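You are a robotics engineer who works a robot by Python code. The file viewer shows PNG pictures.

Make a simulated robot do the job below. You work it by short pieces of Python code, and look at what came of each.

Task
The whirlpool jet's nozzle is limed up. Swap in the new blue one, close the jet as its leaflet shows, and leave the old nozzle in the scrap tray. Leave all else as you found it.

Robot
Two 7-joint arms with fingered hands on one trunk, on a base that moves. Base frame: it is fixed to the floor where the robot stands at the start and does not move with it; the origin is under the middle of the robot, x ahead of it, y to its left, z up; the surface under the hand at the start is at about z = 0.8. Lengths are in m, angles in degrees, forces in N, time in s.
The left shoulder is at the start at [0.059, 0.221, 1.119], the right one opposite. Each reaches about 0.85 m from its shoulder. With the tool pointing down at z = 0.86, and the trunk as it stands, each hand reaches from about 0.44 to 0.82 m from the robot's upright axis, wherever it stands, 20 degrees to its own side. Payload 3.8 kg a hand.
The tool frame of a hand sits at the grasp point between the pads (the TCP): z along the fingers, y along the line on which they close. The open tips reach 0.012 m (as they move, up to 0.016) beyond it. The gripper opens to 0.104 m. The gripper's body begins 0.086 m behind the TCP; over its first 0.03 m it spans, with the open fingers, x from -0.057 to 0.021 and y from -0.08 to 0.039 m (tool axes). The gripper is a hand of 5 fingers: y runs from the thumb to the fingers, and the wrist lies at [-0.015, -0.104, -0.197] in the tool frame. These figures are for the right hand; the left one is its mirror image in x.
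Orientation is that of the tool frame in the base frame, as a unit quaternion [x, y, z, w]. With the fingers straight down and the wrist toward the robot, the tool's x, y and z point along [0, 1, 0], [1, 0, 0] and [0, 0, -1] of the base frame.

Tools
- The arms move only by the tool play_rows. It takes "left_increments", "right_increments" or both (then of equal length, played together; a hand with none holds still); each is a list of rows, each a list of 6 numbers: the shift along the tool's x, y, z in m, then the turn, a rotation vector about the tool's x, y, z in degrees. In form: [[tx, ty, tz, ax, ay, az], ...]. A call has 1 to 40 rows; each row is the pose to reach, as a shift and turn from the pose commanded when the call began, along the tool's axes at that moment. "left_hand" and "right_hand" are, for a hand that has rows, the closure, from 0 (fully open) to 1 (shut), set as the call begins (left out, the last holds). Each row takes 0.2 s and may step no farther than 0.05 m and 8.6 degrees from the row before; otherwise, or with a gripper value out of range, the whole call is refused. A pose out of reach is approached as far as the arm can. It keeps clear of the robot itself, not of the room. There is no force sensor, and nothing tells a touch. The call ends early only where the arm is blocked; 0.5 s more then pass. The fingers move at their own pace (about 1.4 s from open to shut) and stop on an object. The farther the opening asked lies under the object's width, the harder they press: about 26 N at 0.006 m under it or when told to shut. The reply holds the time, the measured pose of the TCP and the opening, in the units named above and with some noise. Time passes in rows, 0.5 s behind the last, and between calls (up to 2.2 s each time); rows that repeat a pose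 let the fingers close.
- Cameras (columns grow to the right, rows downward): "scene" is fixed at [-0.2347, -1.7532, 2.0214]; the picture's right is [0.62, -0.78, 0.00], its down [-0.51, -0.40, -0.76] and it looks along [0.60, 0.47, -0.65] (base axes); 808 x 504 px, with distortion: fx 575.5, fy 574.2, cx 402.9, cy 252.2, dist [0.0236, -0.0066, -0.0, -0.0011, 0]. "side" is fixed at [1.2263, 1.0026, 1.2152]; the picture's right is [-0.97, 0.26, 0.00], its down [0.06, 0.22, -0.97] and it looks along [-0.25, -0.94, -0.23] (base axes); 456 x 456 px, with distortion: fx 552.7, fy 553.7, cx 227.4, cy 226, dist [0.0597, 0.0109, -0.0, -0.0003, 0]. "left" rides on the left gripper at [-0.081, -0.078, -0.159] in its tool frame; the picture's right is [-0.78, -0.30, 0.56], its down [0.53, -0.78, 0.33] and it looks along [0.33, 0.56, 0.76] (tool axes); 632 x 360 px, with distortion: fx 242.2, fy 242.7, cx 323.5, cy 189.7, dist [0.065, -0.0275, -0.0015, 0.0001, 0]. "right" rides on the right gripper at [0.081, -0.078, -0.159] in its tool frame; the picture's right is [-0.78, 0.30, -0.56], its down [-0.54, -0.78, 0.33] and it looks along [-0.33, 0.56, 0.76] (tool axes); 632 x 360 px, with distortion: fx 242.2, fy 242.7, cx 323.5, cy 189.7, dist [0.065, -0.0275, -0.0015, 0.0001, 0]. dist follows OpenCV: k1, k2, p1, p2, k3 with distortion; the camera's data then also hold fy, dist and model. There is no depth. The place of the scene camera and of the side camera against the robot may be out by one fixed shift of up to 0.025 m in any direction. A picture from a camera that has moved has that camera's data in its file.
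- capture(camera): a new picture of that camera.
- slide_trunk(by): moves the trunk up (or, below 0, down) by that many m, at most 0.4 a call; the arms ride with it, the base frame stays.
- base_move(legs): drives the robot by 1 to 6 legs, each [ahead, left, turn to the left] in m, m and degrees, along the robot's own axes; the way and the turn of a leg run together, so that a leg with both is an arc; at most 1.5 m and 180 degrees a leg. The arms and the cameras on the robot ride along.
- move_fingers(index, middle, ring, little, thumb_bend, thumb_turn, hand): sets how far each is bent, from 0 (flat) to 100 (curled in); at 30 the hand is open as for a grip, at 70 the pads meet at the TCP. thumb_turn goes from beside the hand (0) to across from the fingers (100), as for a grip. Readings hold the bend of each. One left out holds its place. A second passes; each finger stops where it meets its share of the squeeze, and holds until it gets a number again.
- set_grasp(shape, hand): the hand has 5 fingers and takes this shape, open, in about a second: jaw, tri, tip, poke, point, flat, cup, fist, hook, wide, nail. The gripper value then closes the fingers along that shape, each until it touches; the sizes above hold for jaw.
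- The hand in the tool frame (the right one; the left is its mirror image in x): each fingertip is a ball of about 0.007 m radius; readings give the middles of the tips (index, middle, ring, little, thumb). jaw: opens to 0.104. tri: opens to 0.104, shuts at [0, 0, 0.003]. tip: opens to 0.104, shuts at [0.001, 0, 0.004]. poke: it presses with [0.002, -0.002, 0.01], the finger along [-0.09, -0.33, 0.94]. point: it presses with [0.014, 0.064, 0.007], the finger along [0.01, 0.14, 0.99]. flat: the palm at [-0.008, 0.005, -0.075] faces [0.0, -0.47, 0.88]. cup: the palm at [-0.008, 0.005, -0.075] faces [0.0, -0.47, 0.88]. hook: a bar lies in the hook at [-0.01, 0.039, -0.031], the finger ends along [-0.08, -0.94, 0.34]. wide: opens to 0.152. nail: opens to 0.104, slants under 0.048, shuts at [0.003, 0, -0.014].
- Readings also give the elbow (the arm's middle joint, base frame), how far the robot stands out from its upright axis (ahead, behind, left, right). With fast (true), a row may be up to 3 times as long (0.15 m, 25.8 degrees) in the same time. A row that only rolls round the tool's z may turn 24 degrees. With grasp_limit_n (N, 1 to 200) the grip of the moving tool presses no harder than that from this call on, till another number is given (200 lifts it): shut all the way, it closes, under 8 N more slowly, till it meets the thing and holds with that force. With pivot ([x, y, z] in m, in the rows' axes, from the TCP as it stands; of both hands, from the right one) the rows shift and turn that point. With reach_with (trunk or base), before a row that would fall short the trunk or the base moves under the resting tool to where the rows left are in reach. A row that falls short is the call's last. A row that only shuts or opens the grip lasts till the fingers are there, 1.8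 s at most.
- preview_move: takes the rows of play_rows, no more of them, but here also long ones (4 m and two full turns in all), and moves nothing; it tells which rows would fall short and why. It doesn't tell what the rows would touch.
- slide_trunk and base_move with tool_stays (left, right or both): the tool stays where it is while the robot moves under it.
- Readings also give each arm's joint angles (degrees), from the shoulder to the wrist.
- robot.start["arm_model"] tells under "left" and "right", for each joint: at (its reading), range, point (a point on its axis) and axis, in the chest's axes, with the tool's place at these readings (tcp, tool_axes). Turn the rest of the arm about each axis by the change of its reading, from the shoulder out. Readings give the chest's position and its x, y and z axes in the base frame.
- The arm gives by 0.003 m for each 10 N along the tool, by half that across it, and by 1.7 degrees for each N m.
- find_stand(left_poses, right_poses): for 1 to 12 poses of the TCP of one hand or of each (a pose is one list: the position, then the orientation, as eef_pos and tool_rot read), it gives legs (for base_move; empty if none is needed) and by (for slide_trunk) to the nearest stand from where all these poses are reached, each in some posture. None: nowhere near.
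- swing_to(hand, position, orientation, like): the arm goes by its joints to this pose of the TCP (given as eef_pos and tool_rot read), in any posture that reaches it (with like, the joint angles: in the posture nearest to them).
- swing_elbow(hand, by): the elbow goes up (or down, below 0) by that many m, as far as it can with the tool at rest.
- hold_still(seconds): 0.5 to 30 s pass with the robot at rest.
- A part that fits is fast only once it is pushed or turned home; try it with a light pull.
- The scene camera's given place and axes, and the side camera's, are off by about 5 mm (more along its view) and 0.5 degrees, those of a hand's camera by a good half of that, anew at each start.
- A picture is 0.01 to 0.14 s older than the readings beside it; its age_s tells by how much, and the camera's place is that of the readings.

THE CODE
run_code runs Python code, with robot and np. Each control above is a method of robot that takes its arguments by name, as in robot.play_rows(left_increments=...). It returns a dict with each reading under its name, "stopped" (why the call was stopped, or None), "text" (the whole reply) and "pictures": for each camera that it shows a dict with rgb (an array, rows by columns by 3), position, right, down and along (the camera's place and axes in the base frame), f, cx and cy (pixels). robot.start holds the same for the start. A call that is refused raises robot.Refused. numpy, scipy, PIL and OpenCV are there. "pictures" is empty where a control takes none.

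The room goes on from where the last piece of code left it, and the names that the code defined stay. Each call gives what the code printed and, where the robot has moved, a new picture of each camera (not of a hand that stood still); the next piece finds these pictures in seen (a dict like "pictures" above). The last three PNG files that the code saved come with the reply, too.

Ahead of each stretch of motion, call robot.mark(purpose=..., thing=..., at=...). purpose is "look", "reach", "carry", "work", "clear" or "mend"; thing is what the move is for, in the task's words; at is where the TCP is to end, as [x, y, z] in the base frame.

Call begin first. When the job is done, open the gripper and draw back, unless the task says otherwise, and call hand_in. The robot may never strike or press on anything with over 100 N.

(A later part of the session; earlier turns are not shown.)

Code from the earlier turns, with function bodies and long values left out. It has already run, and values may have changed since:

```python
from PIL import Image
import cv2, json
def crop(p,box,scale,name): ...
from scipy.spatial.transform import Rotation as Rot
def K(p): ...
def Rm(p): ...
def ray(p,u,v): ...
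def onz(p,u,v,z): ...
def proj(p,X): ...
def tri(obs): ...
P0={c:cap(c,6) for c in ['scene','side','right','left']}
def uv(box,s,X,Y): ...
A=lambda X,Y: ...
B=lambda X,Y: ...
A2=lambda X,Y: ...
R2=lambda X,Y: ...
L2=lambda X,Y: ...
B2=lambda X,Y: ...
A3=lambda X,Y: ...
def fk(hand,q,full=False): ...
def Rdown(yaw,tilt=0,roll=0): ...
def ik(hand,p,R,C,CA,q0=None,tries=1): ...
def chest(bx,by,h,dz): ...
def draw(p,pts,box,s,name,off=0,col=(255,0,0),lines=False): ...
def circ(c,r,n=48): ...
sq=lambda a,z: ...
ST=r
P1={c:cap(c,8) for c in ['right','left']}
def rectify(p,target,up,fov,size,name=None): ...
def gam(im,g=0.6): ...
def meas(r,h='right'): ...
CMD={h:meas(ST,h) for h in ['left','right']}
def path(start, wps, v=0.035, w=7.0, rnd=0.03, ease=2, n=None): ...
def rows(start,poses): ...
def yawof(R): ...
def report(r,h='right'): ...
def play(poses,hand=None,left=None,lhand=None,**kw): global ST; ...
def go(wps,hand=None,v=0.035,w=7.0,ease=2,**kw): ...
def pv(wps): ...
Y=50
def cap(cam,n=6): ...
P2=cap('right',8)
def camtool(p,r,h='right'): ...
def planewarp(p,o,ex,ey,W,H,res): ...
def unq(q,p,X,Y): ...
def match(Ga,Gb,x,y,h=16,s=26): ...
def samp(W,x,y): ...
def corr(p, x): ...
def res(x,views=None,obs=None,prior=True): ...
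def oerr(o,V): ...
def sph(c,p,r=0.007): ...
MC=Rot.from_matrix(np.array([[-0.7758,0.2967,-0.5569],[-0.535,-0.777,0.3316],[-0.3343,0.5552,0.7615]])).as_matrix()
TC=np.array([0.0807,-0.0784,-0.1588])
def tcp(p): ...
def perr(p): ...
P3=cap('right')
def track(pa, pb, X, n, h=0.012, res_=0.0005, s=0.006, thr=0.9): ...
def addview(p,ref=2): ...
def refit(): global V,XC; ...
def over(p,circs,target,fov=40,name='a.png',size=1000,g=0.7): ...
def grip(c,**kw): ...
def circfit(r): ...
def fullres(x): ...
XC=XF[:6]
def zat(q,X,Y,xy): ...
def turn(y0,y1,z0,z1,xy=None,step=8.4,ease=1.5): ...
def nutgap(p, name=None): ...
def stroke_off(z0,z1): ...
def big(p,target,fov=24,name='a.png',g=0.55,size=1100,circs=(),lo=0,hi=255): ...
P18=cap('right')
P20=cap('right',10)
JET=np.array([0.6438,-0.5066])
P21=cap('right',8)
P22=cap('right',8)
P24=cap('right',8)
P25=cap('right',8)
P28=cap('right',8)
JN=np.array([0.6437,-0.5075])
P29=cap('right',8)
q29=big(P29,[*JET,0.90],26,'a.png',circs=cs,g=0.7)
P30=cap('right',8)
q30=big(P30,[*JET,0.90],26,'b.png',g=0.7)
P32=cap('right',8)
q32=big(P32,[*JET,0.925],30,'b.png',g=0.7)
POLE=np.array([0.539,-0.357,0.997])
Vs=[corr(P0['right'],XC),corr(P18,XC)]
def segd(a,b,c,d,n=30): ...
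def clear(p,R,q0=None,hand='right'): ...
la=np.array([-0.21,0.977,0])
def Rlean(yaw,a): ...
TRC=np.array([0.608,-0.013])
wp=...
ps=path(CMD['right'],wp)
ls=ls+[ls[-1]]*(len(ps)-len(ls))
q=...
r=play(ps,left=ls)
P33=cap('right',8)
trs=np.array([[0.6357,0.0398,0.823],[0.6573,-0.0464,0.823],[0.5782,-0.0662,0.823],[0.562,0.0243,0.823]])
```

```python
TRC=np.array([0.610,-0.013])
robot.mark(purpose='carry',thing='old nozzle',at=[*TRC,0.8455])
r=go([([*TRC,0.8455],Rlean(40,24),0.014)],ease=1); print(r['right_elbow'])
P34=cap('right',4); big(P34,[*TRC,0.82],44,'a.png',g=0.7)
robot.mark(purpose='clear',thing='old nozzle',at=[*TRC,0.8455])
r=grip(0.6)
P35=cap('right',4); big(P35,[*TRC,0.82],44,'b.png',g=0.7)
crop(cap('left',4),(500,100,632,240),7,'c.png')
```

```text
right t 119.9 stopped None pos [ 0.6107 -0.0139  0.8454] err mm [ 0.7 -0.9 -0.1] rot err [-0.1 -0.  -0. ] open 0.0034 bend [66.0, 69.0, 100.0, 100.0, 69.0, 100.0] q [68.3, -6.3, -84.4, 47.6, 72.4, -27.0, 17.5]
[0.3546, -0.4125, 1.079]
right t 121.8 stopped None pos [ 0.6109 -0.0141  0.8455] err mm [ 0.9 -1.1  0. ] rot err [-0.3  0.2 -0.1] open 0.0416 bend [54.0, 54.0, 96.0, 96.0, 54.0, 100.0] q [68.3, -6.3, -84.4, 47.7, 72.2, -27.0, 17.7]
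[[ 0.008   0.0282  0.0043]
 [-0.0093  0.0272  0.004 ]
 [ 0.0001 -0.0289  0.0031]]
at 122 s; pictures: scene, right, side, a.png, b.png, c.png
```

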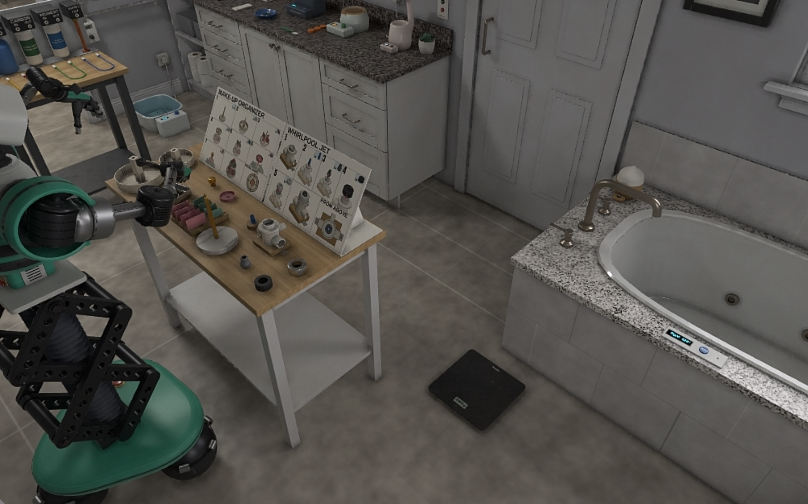

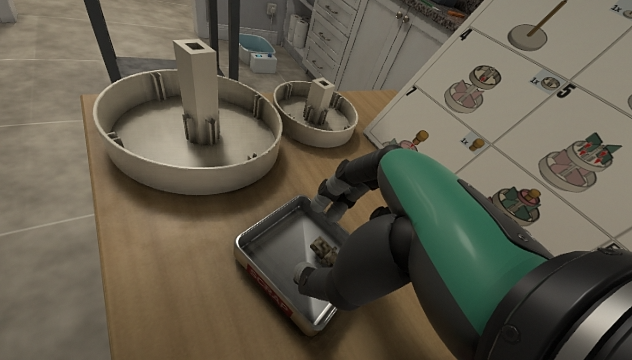

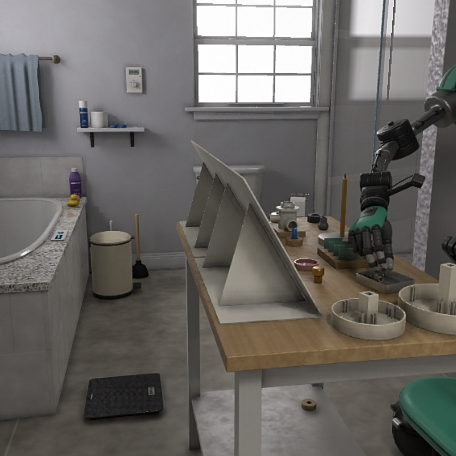

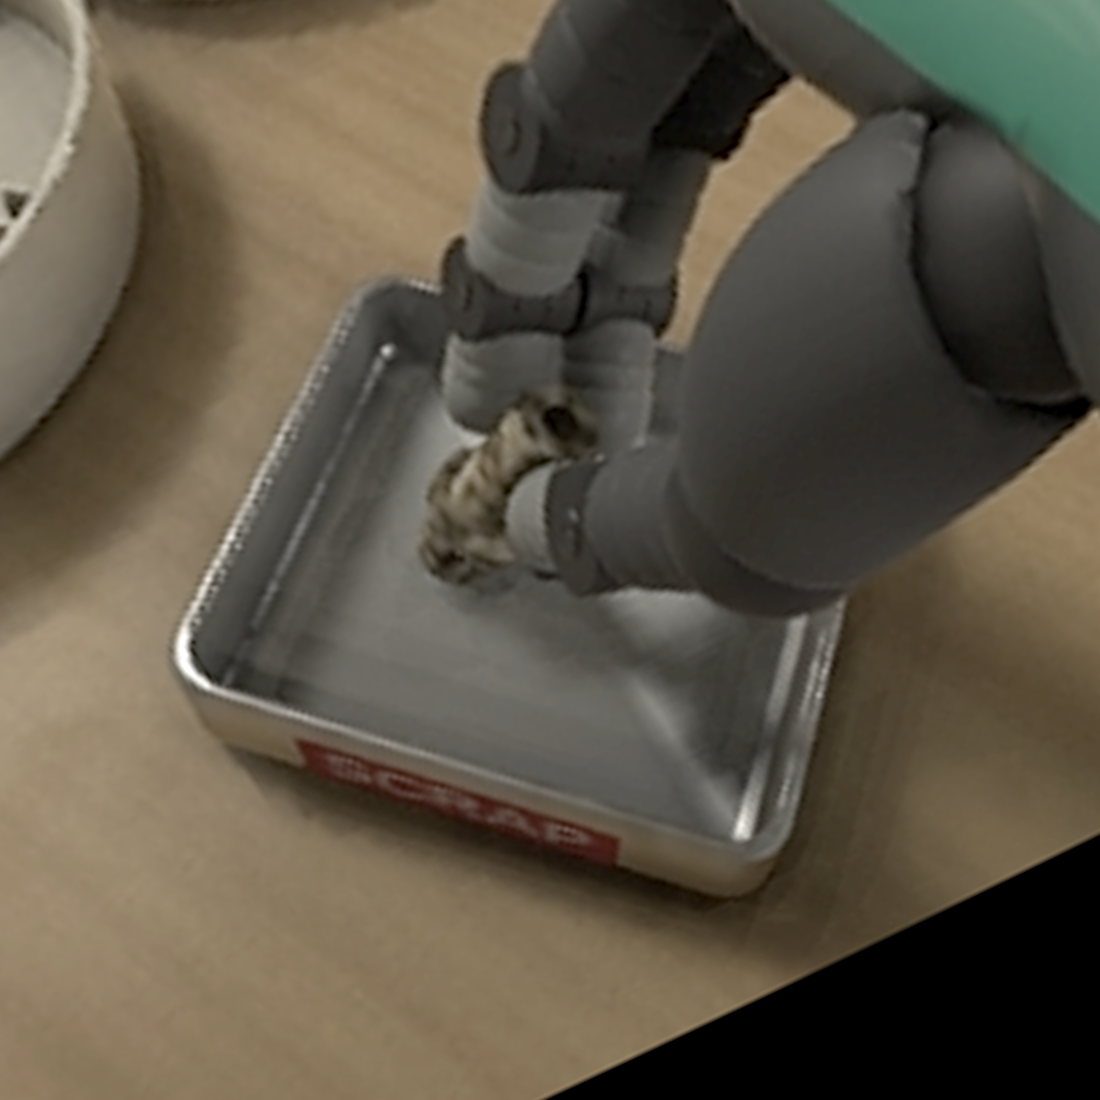

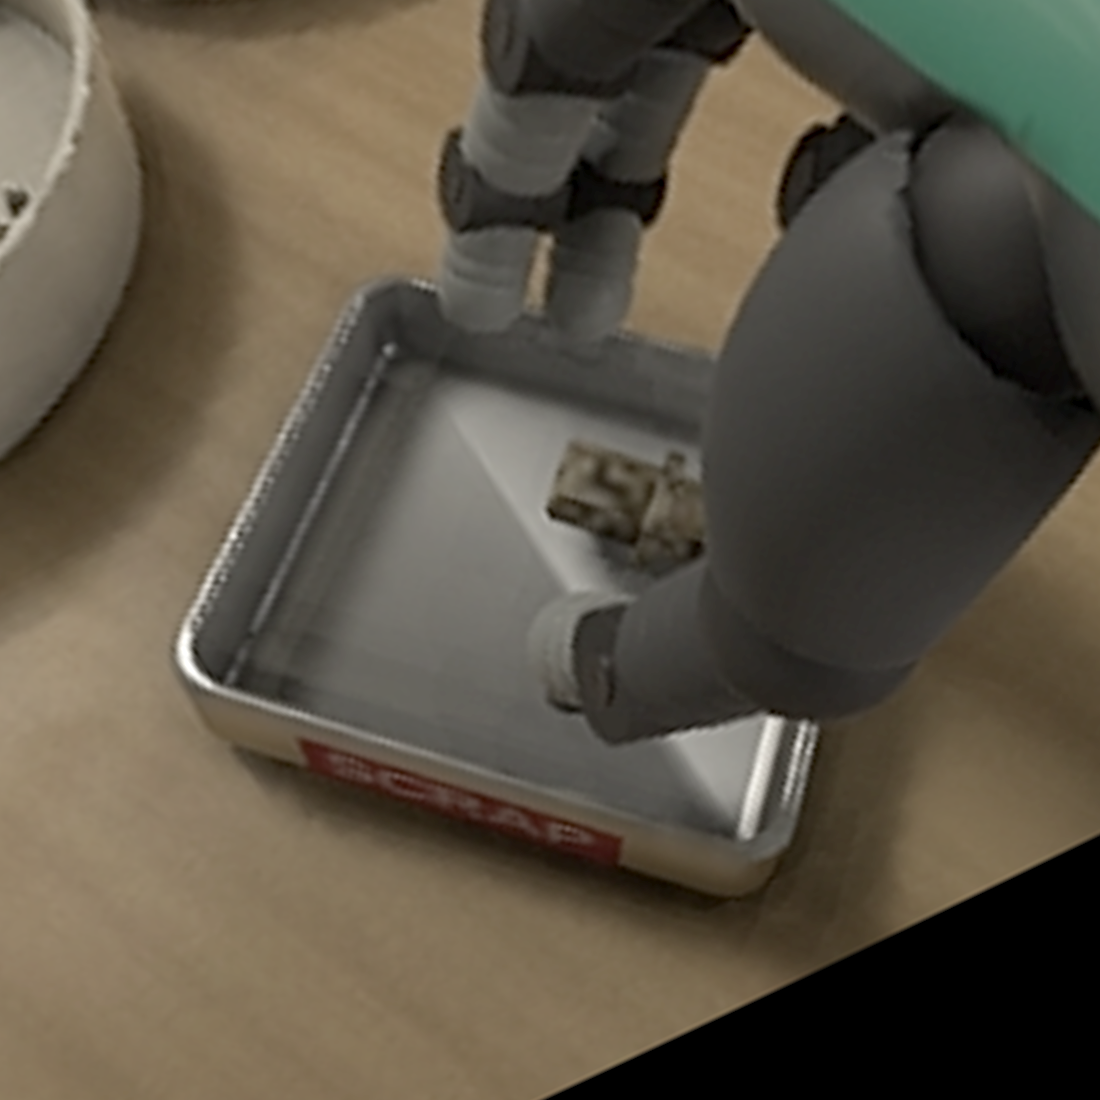

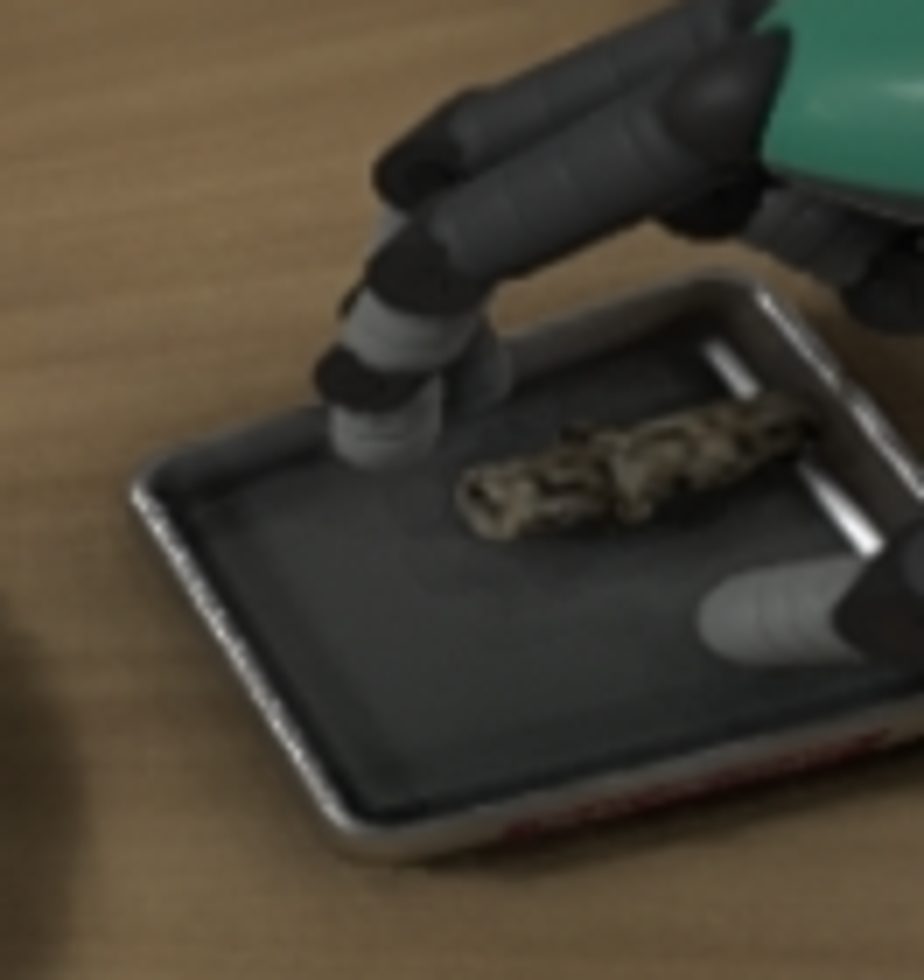

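```python
def hole(p,X,fov=5,show=None):
    q=rectify(corr(p,XC),X,[0,0,1],fov,200); im=q['rgb'].astype(float); b=cv2.GaussianBlur(im[...,2],(0,0),4)
    blue=(im[...,2]>im[...,0]*1.25)
    m=cv2.erode(cv2.morphologyEx(blue.astype(np.uint8),cv2.MORPH_CLOSE,np.ones((41,41))),np.ones((21,21)))>0
    yy,xx=np.mgrid[:200,:200]; m&=np.hypot(xx-100,yy-100)<45
    bb=np.where(m,b,999); j,i=np.unravel_index(bb.argmin(),bb.shape)
    w=np.clip(b[j,i]+12-b,0,None)*(np.hypot(xx-i,yy-j)<25); i,j=(w*xx).sum()/w.sum(),(w*yy).sum()/w.sum()
    v=q['rgb'].copy(); cv2.circle(v,(int(i),int(j)),2,(255,0,0),-1)
    return (q,i,j),v
B0=np.array([0.6729,-0.3825,0.8471]); obs=[];ims=[]
for p in [P1['right'],P2,P3,P18,P20,P21,P22,P24,P25,P28,P29,P32]:
    o,v=hole(p,B0); obs.append(o); ims.append(v)
Image.fromarray(np.vstack([np.hstack(ims[:6]),np.hstack(ims[6:])])).save('a.png')
BT,e=tri(obs); print(BT,e)
YB=78
wp=[([*TRC,0.90],Rlean(40,15),0.025),([0.635,-0.12,0.97],Rdown(48),0.04),([0.675,-0.33,0.975],Rdown(68),0.04),([*BT[:2],0.93],Rdown(YB),0.03),([*BT[:2],0.872],Rdown(YB),0.025)]
ps=path(CMD['right'],wp); print(len(ps)); pv(wp)
q=None
for p,R in ps[::2]+[(np.array([*BT[:2],0.843]),Rdown(YB))]:
    o=clear(p,R,q); q=o[0]; print(p.round(2),o[1:])
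```

```text
[ 0.6724 -0.3824  0.8481] [0.0005, 0.0008, 0.0003, 0.0005, 0.0004, 0.0011, 0.0002, 0.0009, 0.0015, 0.0003, 0.0006, 0.0007]
18
every row is in reach
right fingertips at the last pose, as now bent (base frame): [[0.672, -0.354, 0.867], [0.689, -0.357, 0.867], [0.697, -0.395, 0.927], [0.707, -0.398, 0.933], [0.668, -0.411, 0.868]]
[ 0.61 -0.01  0.85] (np.float64(0.0), 'elbow', array([ 0.35, -0.41,  1.07]), 'pole: forearm', np.float64(0.119), 'hand', np.float64(0.196), 'cam', np.float64(0.196))
[ 0.61 -0.02  0.89] (np.float64(0.0), 'elbow', array([ 0.36, -0.41,  1.1 ]), 'pole: forearm', np.float64(0.14), 'hand', np.float64(0.221), 'cam', np.float64(0.221))
[ 0.62 -0.07  0.94] (np.float64(0.0), 'elbow', array([ 0.38, -0.45,  1.13]), 'pole: forearm', np.float64(0.152), 'hand', np.float64(0.223), 'cam', np.float64(0.223))
[ 0.64 -0.13  0.97] (np.float64(0.0), 'elbow', array([ 0.38, -0.49,  1.14]), 'pole: forearm', np.float64(0.166), 'hand', np.float64(0.201), 'cam', np.float64(0.218))
[ 0.65 -0.21  0.97] (np.float64(0.0), 'elbow', array([ 0.37, -0.53,  1.14]), 'pole: forearm', np.float64(0.163), 'hand', np.float64(0.154), 'cam', np.float64(0.18))
[ 0.67 -0.28  0.97] (np.float64(0.0), 'elbow', array([ 0.36, -0.57,  1.13]), 'pole: forearm', np.float64(0.182), 'hand', np.float64(0.13), 'cam', np.float64(0.142))
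[ 0.67 -0.35  0.96] (np.float64(0.0), 'elbow', array([ 0.35, -0.58,  1.13]), 'pole: forearm', np.float64(0.202), 'hand', np.float64(0.132), 'cam', np.float64(0.132))
[ 0.67 -0.38  0.92] (np.float64(0.0), 'elbow', array([ 0.35, -0.58,  1.11]), 'pole: forearm', np.float64(0.199), 'hand', np.float64(0.136), 'cam', np.float64(0.122))
[ 0.67 -0.38  0.88] (np.float64(0.0), 'elbow', array([ 0.35, -0.57,  1.09]), 'pole: forearm', np.float64(0.179), 'hand', np.float64(0.136), 'cam', np.float64(0.102))
[ 0.67 -0.38  0.84] (np.float64(0.0), 'elbow', array([ 0.35, -0.56,  1.08]), 'pole: forearm', np.float64(0.164), 'hand', np.float64(0.136), 'cam', np.float64(0.094))
at 122 s; pictures: scene, side, a.png
```

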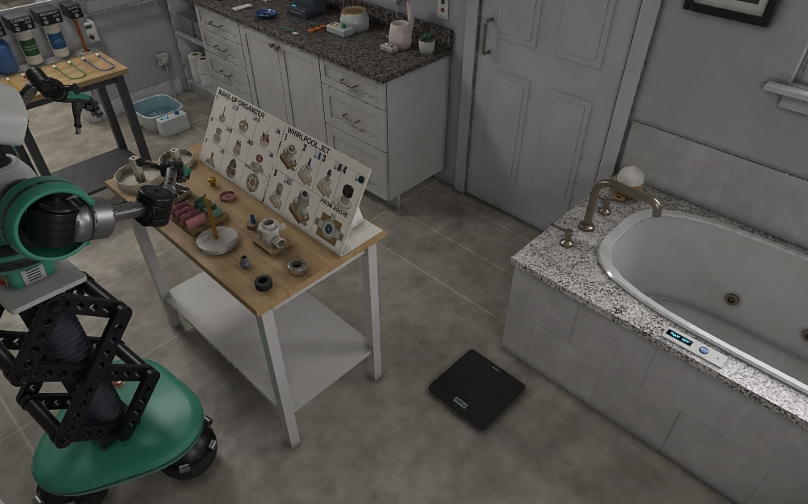

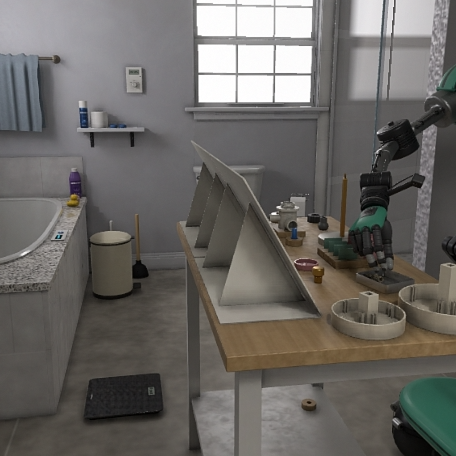

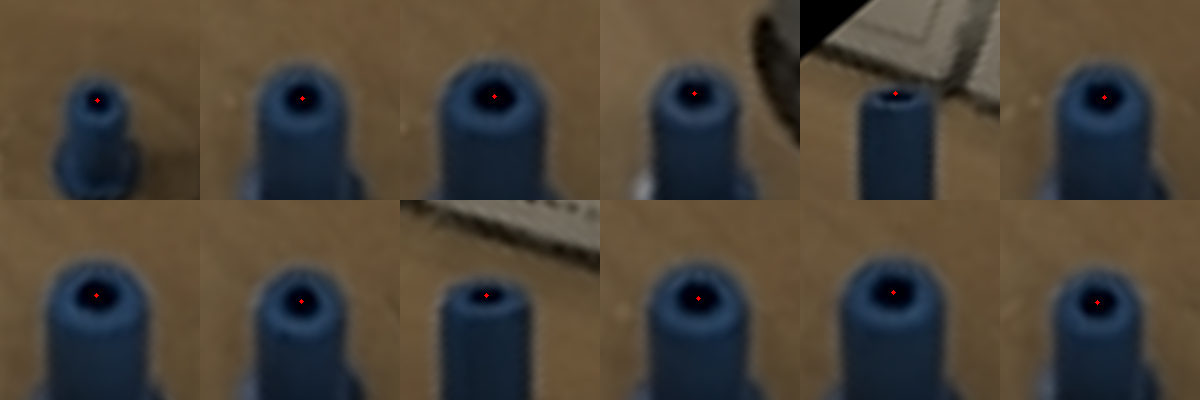

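```python
BC=np.array([0.6717,-0.3845])
wp=[([*TRC,0.90],Rlean(40,15),0.025),([0.635,-0.12,0.97],Rdown(48),0.04),([0.675,-0.33,0.975],Rdown(68),0.04),([*BC,0.93],Rdown(YB),0.03),([*BC,0.868],Rdown(YB),0.022)]
robot.mark(purpose='reach',thing='new blue nozzle',at=[*BC,0.8465])
r=go(wp)
P36=cap('right',8); print(perr(P36))
o,v=hole(P36,BT); X=onz(*o,BT[2]); t,R=tcp(P36); print('blue top',X,'in tool',R.T@(X-t))
big(P36,BT-[0,0,0.01],34,'a.png',g=0.7,circs=[circ(BT,0.007)])
crop(cap('side',10),(255,150,375,260),8,'c.png')
```

```text
right t 125.9 stopped None pos [ 0.6732 -0.3852  0.8671] err mm [ 1.5 -0.7 -0.9] rot err [ 0.   0.2 -0. ] open 0.0417 bend [54.0, 54.0, 95.0, 96.0, 54.0, 100.0] q [73.2, 26.6, -71.8, 49.1, 104.0, -65.7, -66.8]
(array([ 0.6726, -0.3837,  0.8682]), array([0.91, 0.84, 0.17]), array([ 0.12,  0.16, -0.  ]))
blue top [ 0.673  -0.3803  0.8481] in tool [0.0002 0.0033 0.0201]
at 126 s; pictures: scene, right, side, a.png, c.png
```

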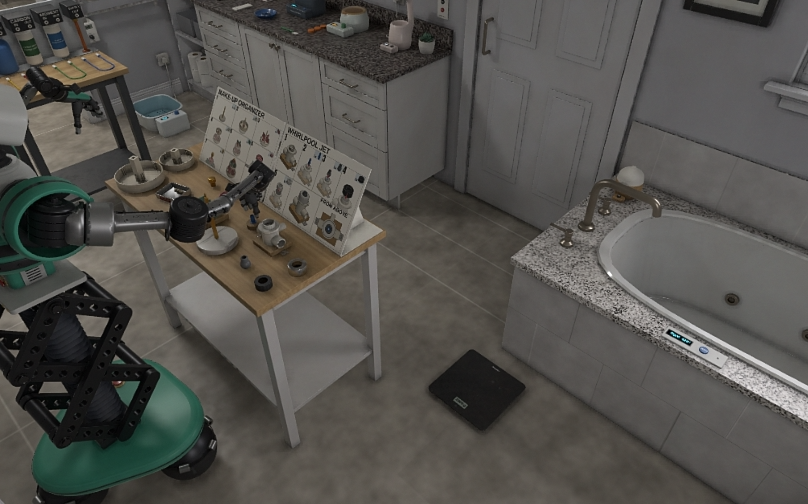

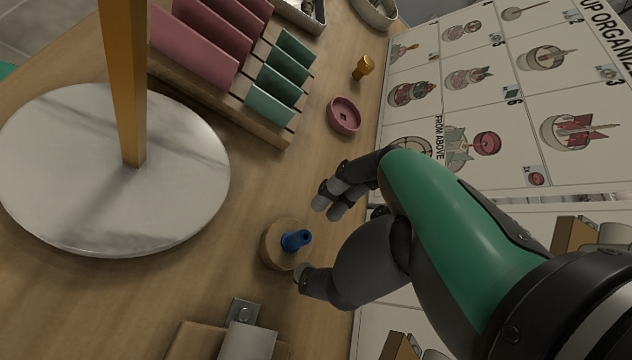

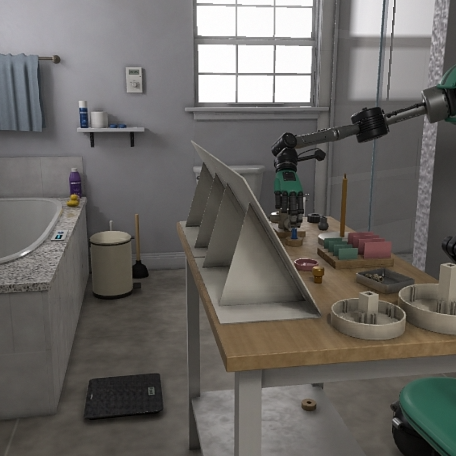

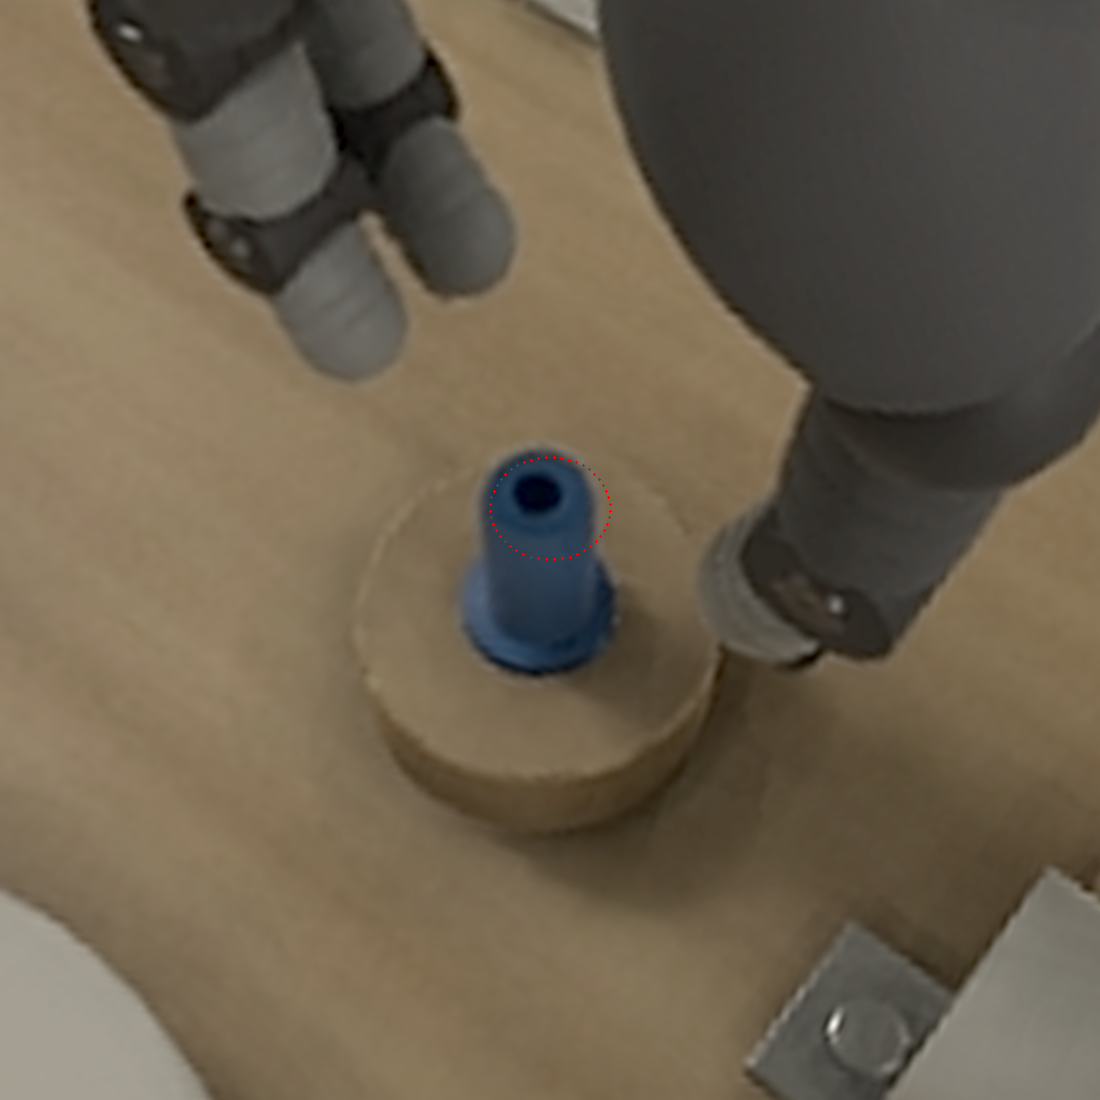

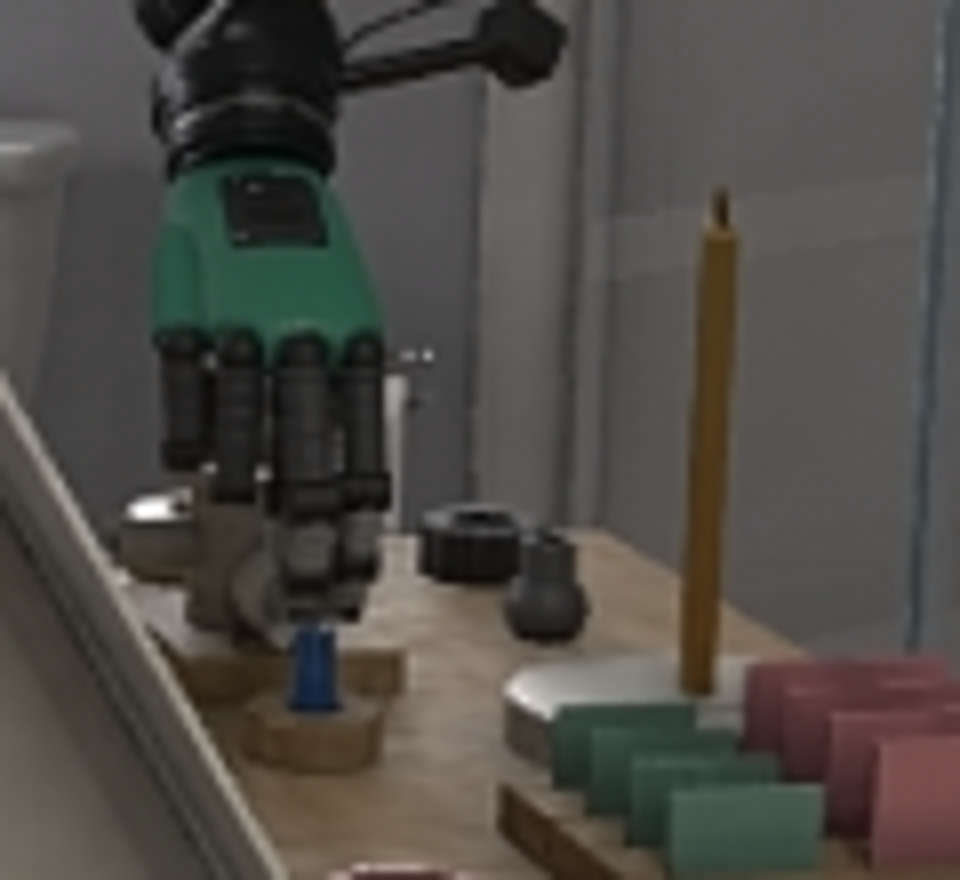

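```python
def intool(p,q,X,Y_,zt):
    t,R=tcp(p); o,d=ray(q,X,Y_); o=R.T@(o-t); d=R.T@d; return o+d*(zt-o[2])/d[2]
print('old held',intool(P32,q32,541,277,-0.0022),'old seated, open',intool(P29,q29,547,464,-0.0022),'old gripped',intool(P30,q30,544,453,-0.0022))
BC=np.array([0.6717,-0.3838])
r=go([([*BC,0.8462],Rdown(YB),0.009)],hand=0.7,ease=1)
P37=cap('right',8); print(perr(P37)); o,v=hole(P37,BT); print(intool(P37,*o,-0.002))
r=grip(1.0,grasp_limit_n=12); print(circfit(r))
P38=cap('right',8); print(perr(P38))
q38=big(P38,BT-[0,0,0.01],26,'a.png',g=0.7)
```

```text
old held [-0.0004  0.0033 -0.0022] old seated, open [-0.0007  0.0007 -0.0022] old gripped [-0.0011  0.0014 -0.0022]
right t 127.1 stopped None pos [ 0.6744 -0.3837  0.8461] err mm [ 2.7  0.1 -0.1] rot err [-0.1  0.2 -0. ] open 0.0308 bend [58.0, 59.0, 95.0, 96.0, 58.0, 100.0] q [71.6, 24.6, -71.3, 45.6, 103.8, -64.7, -69.4]
(array([ 0.6735, -0.3828,  0.8471]), array([1.8 , 0.97, 0.88]), array([ 0.05,  0.1 , -0.05]))
[ 0.0009  0.0009 -0.002 ]
right t 128.6 stopped None pos [ 0.6744 -0.3841  0.8463] err mm [ 2.7 -0.3  0.1] rot err [-0.1  0.2 -0. ] open 0.0066 bend [67.0, 70.0, 96.0, 97.0, 65.0, 100.0] q [71.6, 24.6, -71.3, 45.6, 103.8, -64.7, -69.3]
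[[ 0.0089  0.0085  0.0038]
 [-0.0101  0.0061  0.0025]
 [ 0.0004 -0.0125  0.0029]]
(array([ 0.0004, -0.0003]), np.float64(0.012238473620683515))
(array([ 0.6735, -0.3833,  0.8472]), array([1.84, 0.53, 0.99]), array([ 0.04,  0.09, -0.06]))
at 129 s; pictures: scene, right, side, a.png
```

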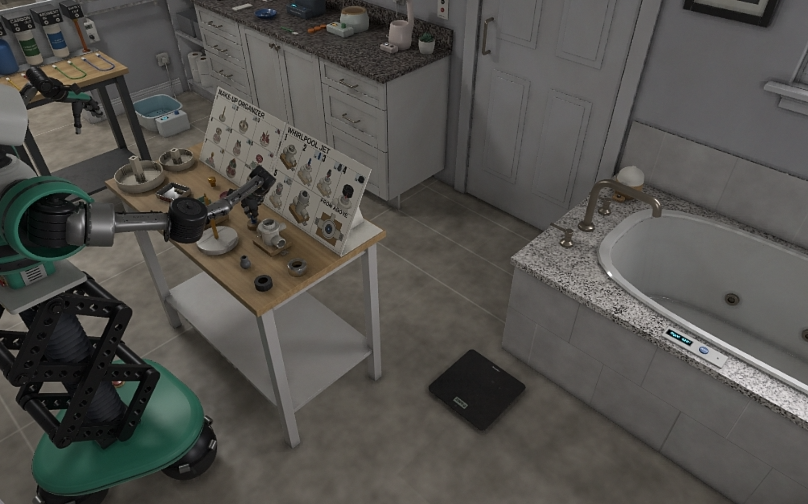

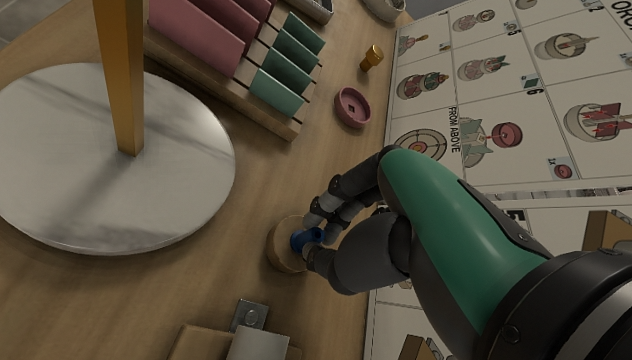

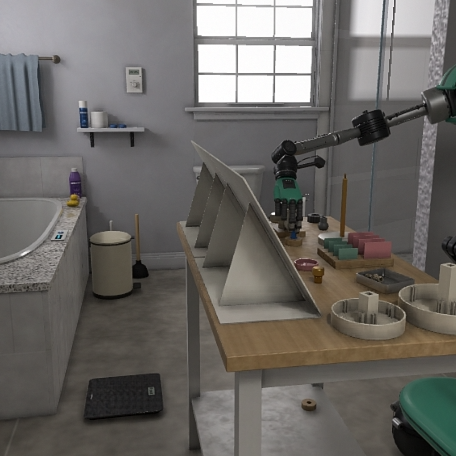

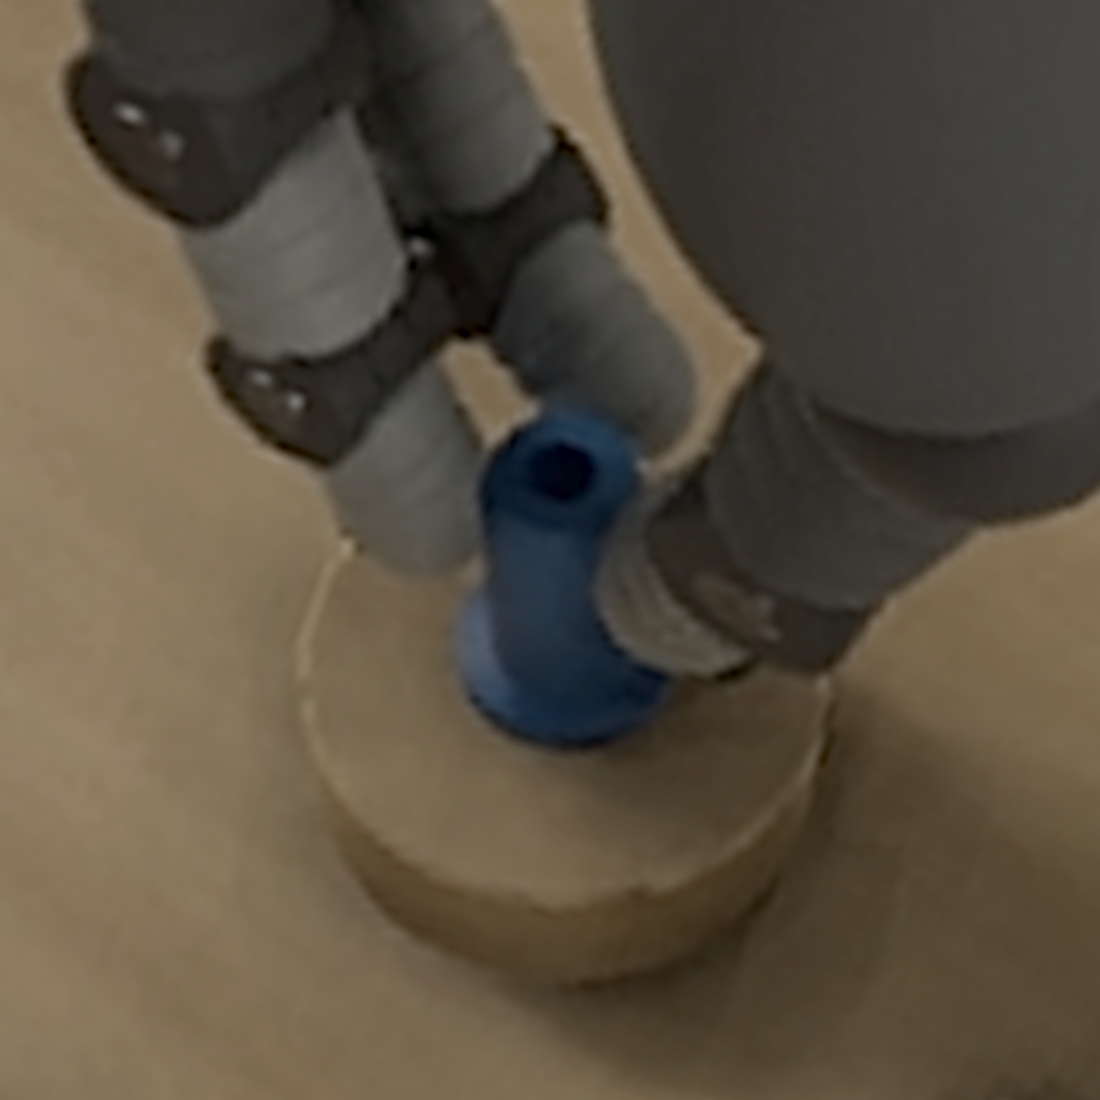

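```python
robot.mark(purpose='carry',thing='new blue nozzle',at=[*JN,0.908])
r=go([([*BC,0.868],Rdown(YB),0.007),([*BC,0.89],Rdown(YB),0.015)],ease=1); print(np.array(r['right_fingertips'])[[0,1,4]],circfit(r))
P39=cap('right',10); print(perr(P39))
t,R=tcp(P39)
q39=big(P39,t-[0,0,0.025],26,'a.png',g=0.7)
s39=cap('side',10); crop(s39,(270,195,320,250),16,'c.png')
```

```text
right t 130.4 stopped None pos [ 0.6729 -0.3839  0.8895] err mm [ 1.2 -0.1 -0.5] rot err [-0.1  0.1 -0.1] open 0.0054 bend [67.0, 71.0, 100.0, 100.0, 65.0, 100.0] q [74.3, 27.8, -70.3, 52.0, 102.6, -67.4, -64.0]
[[ 0.0088  0.0083  0.0041]
 [-0.009   0.0043  0.0027]
 [ 0.0002 -0.0127  0.0014]] (array([ 0.0015, -0.001 ]), np.float64(0.011789336200201457))
(array([ 0.672 , -0.3834,  0.8906]), array([0.26, 0.36, 0.62]), array([ 0.01, -0.06, -0.05]))
at 130 s; pictures: scene, right, side, a.png, c.png
```

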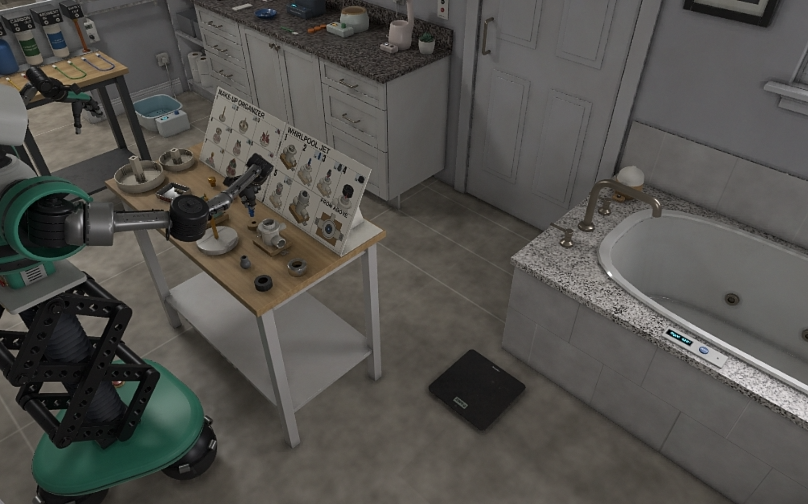

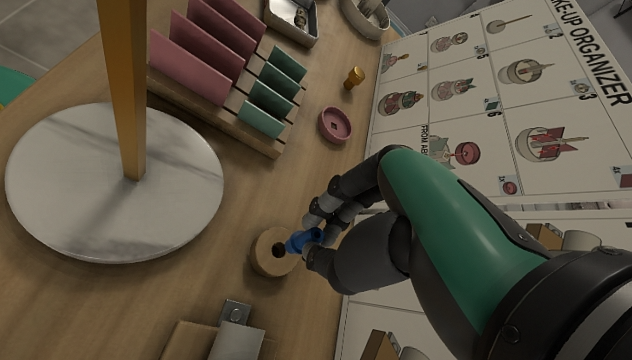

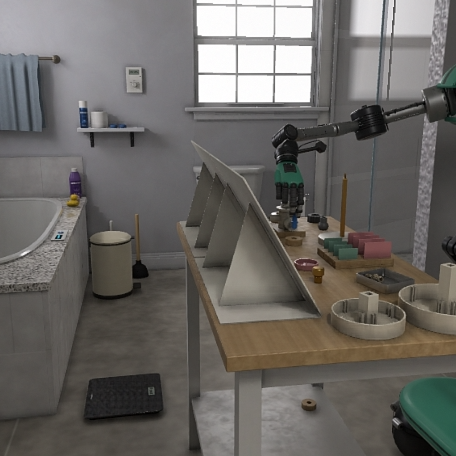

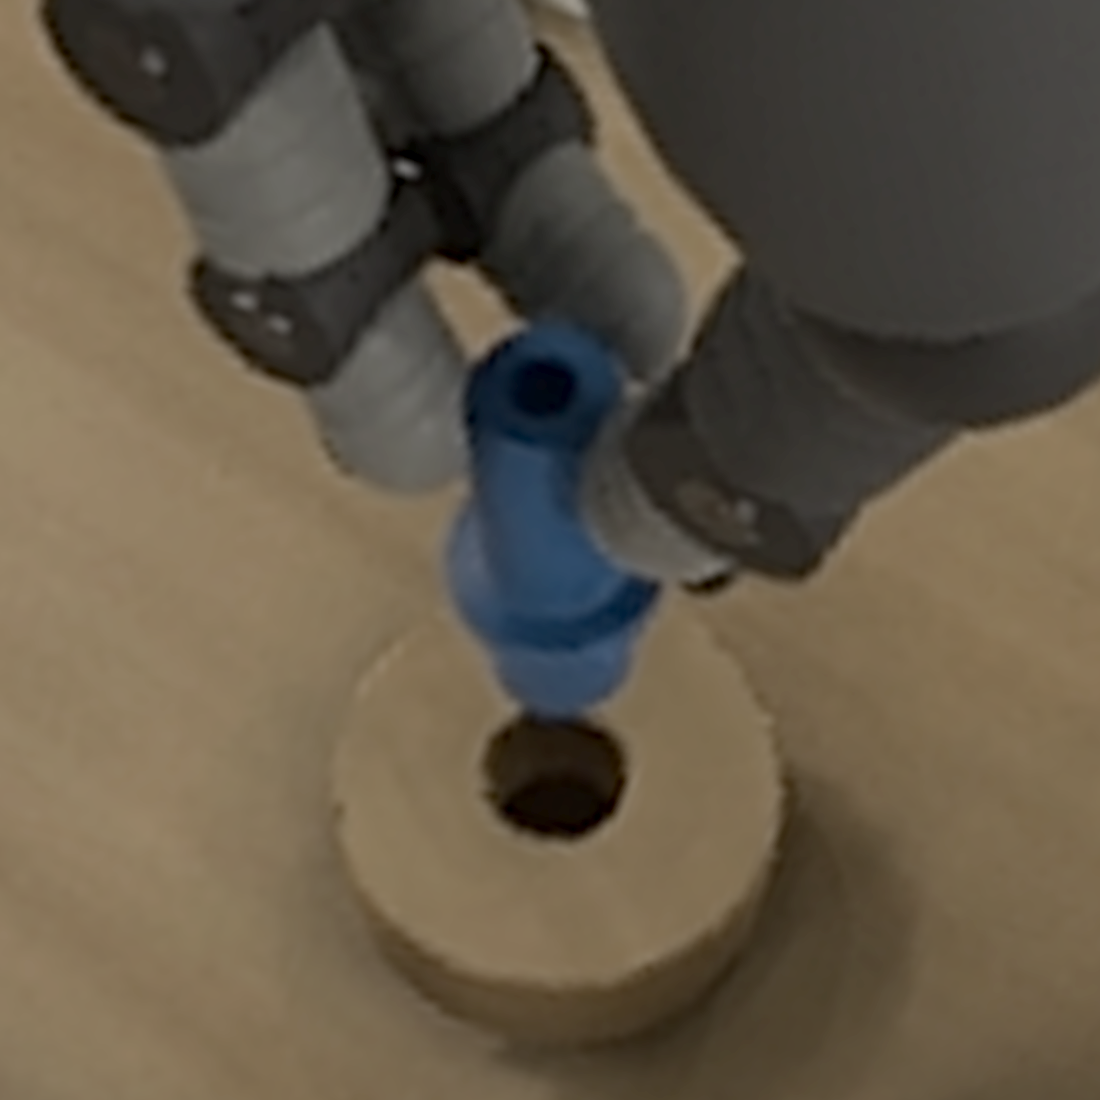

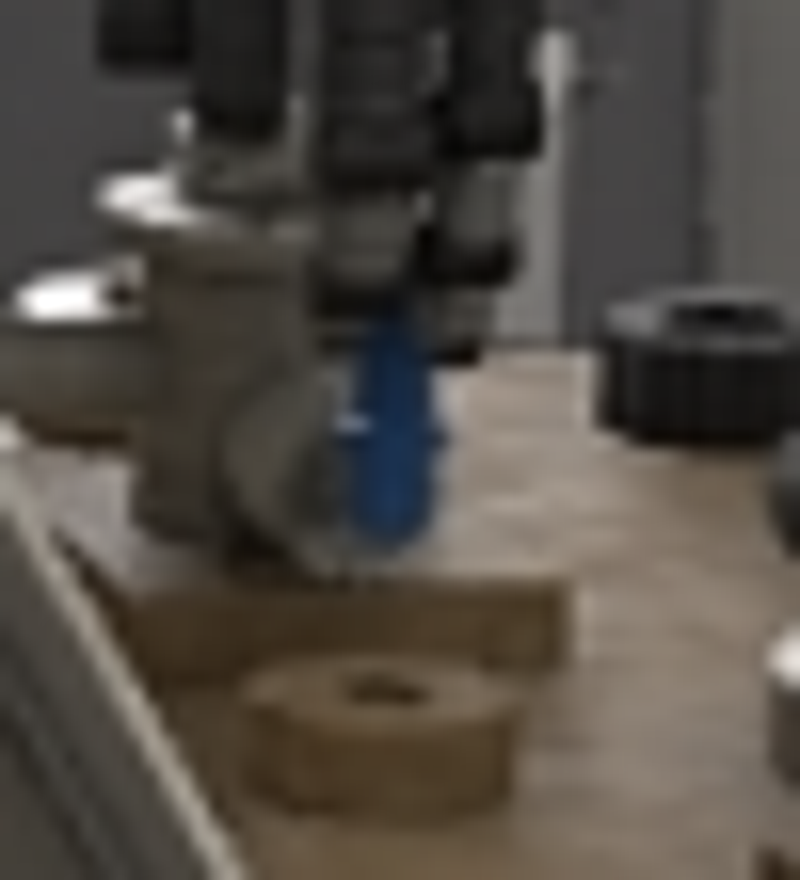

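```python
def toolcam(p):
    # the picture with its camera given in the tool frame (calibrated mount)
    q=dict(p); q['position']=TC.copy(); q['right'],q['down'],q['along']=MC; return corr(q,XC)
def toolview(p,target=(0,0,0.02),fov=20,size=1000,g=0.7):
    q=rectify(toolcam(p),target,[0,0,-1],fov,size); q['rgb']=gam(q['rgb'],g); return q
def frame(ax):
    ax=np.array(ax,float); ax/=np.linalg.norm(ax); a=np.cross([0,1.,0],ax); a/=np.linalg.norm(a); return a,np.cross(ax,a),ax
def ring(c,ax,s,r,n=60):
    a,b,ax=frame(ax); t=np.linspace(0,2*np.pi,n,endpoint=False); return np.array(c)+ax*s+r*(np.cos(t)[:,None]*a+np.sin(t)[:,None]*b)
def noz(c,ax): return [ring(c,ax,0,0.0024,20),ring(c,ax,0.0005,0.0065,30),ring(c,ax,0.027,0.009,40),ring(c,ax,0.029,0.009,40),ring(c,ax,0.0425,0.0063,30),ring(c,ax,0.0445,0.0048,30)]
qa=toolview(P38); qb=toolview(P39)
draw(qa,noz([0.0003,0.0003,-0.0015],[0,0,1]),(0,0,1000,1000),1,'a.png')
draw(qb,noz([0.0008,0.0003,-0.0015],[-0.045,0.009,1]),(0,0,1000,1000),1,'b.png')
```

```text
at 130 s; pictures: a.png, b.png
```

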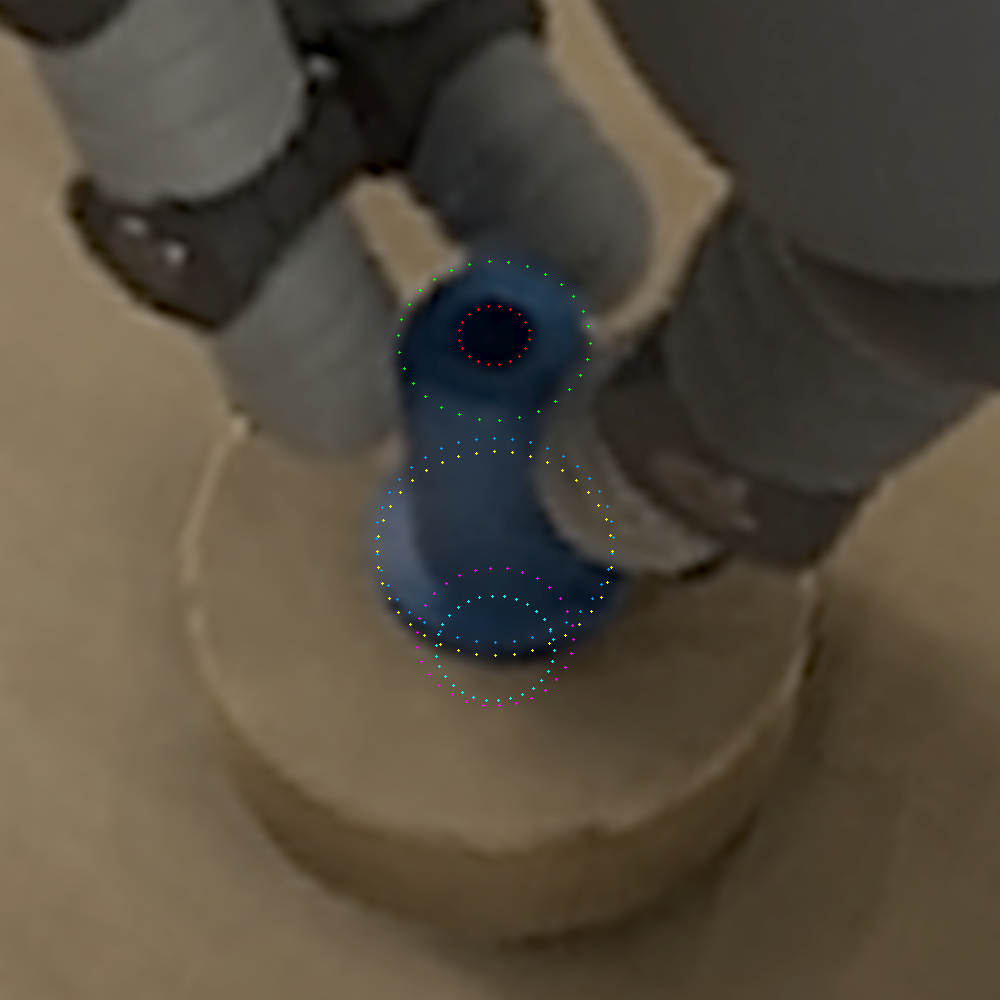

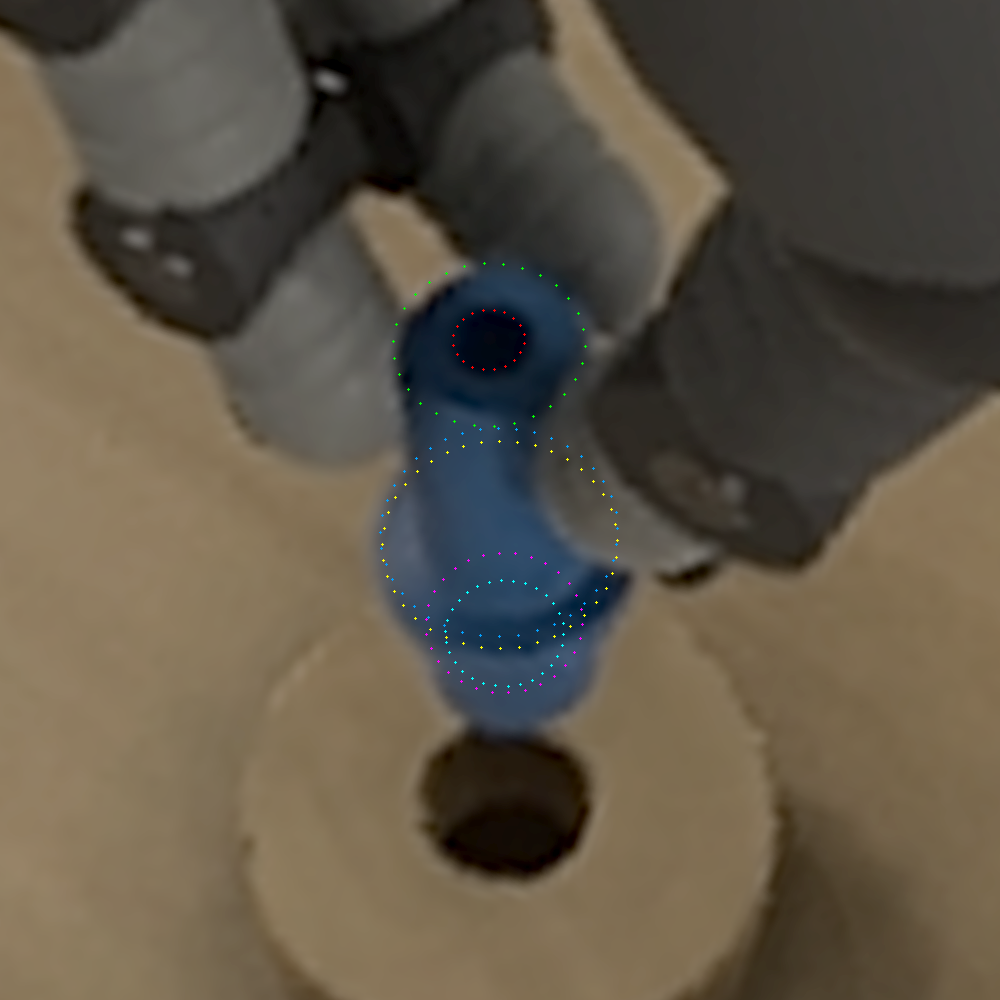

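```python
def Ralign(yaw,ax):
    ax=np.array(ax,float); ax/=np.linalg.norm(ax); v=np.cross(ax,[0,0,1.]); 
    return Rdown(yaw)@Rot.from_rotvec(v/max(np.linalg.norm(v),1e-9)*np.arcsin(np.linalg.norm(v))).as_matrix()
NC=np.array([0.0009,0.0001,-0.0015]); NA=np.array([-0.0445,0.004,1])
RN=Ralign(Y,NA); print(RN@NA)
JK=np.array([0.6447,-0.5074])
def at(J,z,R,c): 
    o=R@c; return np.array([J[0]-o[0],J[1]-o[1],z])
wp=[([*BC,0.955],Rdown(72),0.03),([0.655,-0.46,0.975],Ralign(58,NA),0.03),(at(JK,0.968,RN,NC),RN,0.025),(at(JK,0.94,RN,NC),RN,0.012)]
robot.mark(purpose='carry',thing='new blue nozzle',at=list(at(JK,0.908,RN,NC)))
r=go(wp); print(np.array(r['right_fingertips'])[[0,1,4]],circfit(r))
P40=cap('right',10); print(perr(P40))
qb=toolview(P40,fov=20); draw(qb,noz(NC,NA),(0,0,1000,1000),1,'b.png')
q40=big(P40,[*JET,0.90],22,'a.png',g=0.7)
s40=cap('side',10); crop(s40,(268,175,313,220),20,'c.png')
```

```text
[ 0.     0.    -1.001]
right t 133.1 stopped None pos [ 0.6457 -0.5088  0.9406] err mm [ 0.4 -0.8  0.6] rot err [ 0.   0.3 -0. ] open 0.0041 bend [67.0, 71.0, 100.0, 100.0, 66.0, 100.0] q [75.1, 54.0, -71.2, 76.7, 100.3, -59.6, -34.4]
[[ 0.0104  0.0092  0.0055]
 [-0.0077  0.0051  0.0042]
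 [ 0.0009 -0.0121  0.0025]] (array([ 0.003 , -0.0003]), np.float64(0.012007971266564407))
(array([ 0.6454, -0.5079,  0.9401]), array([0.12, 0.13, 0.06]), array([ 0.1 ,  0.34, -0.09]))
at 133 s; pictures: scene, right, side, b.png, a.png, c.png
```

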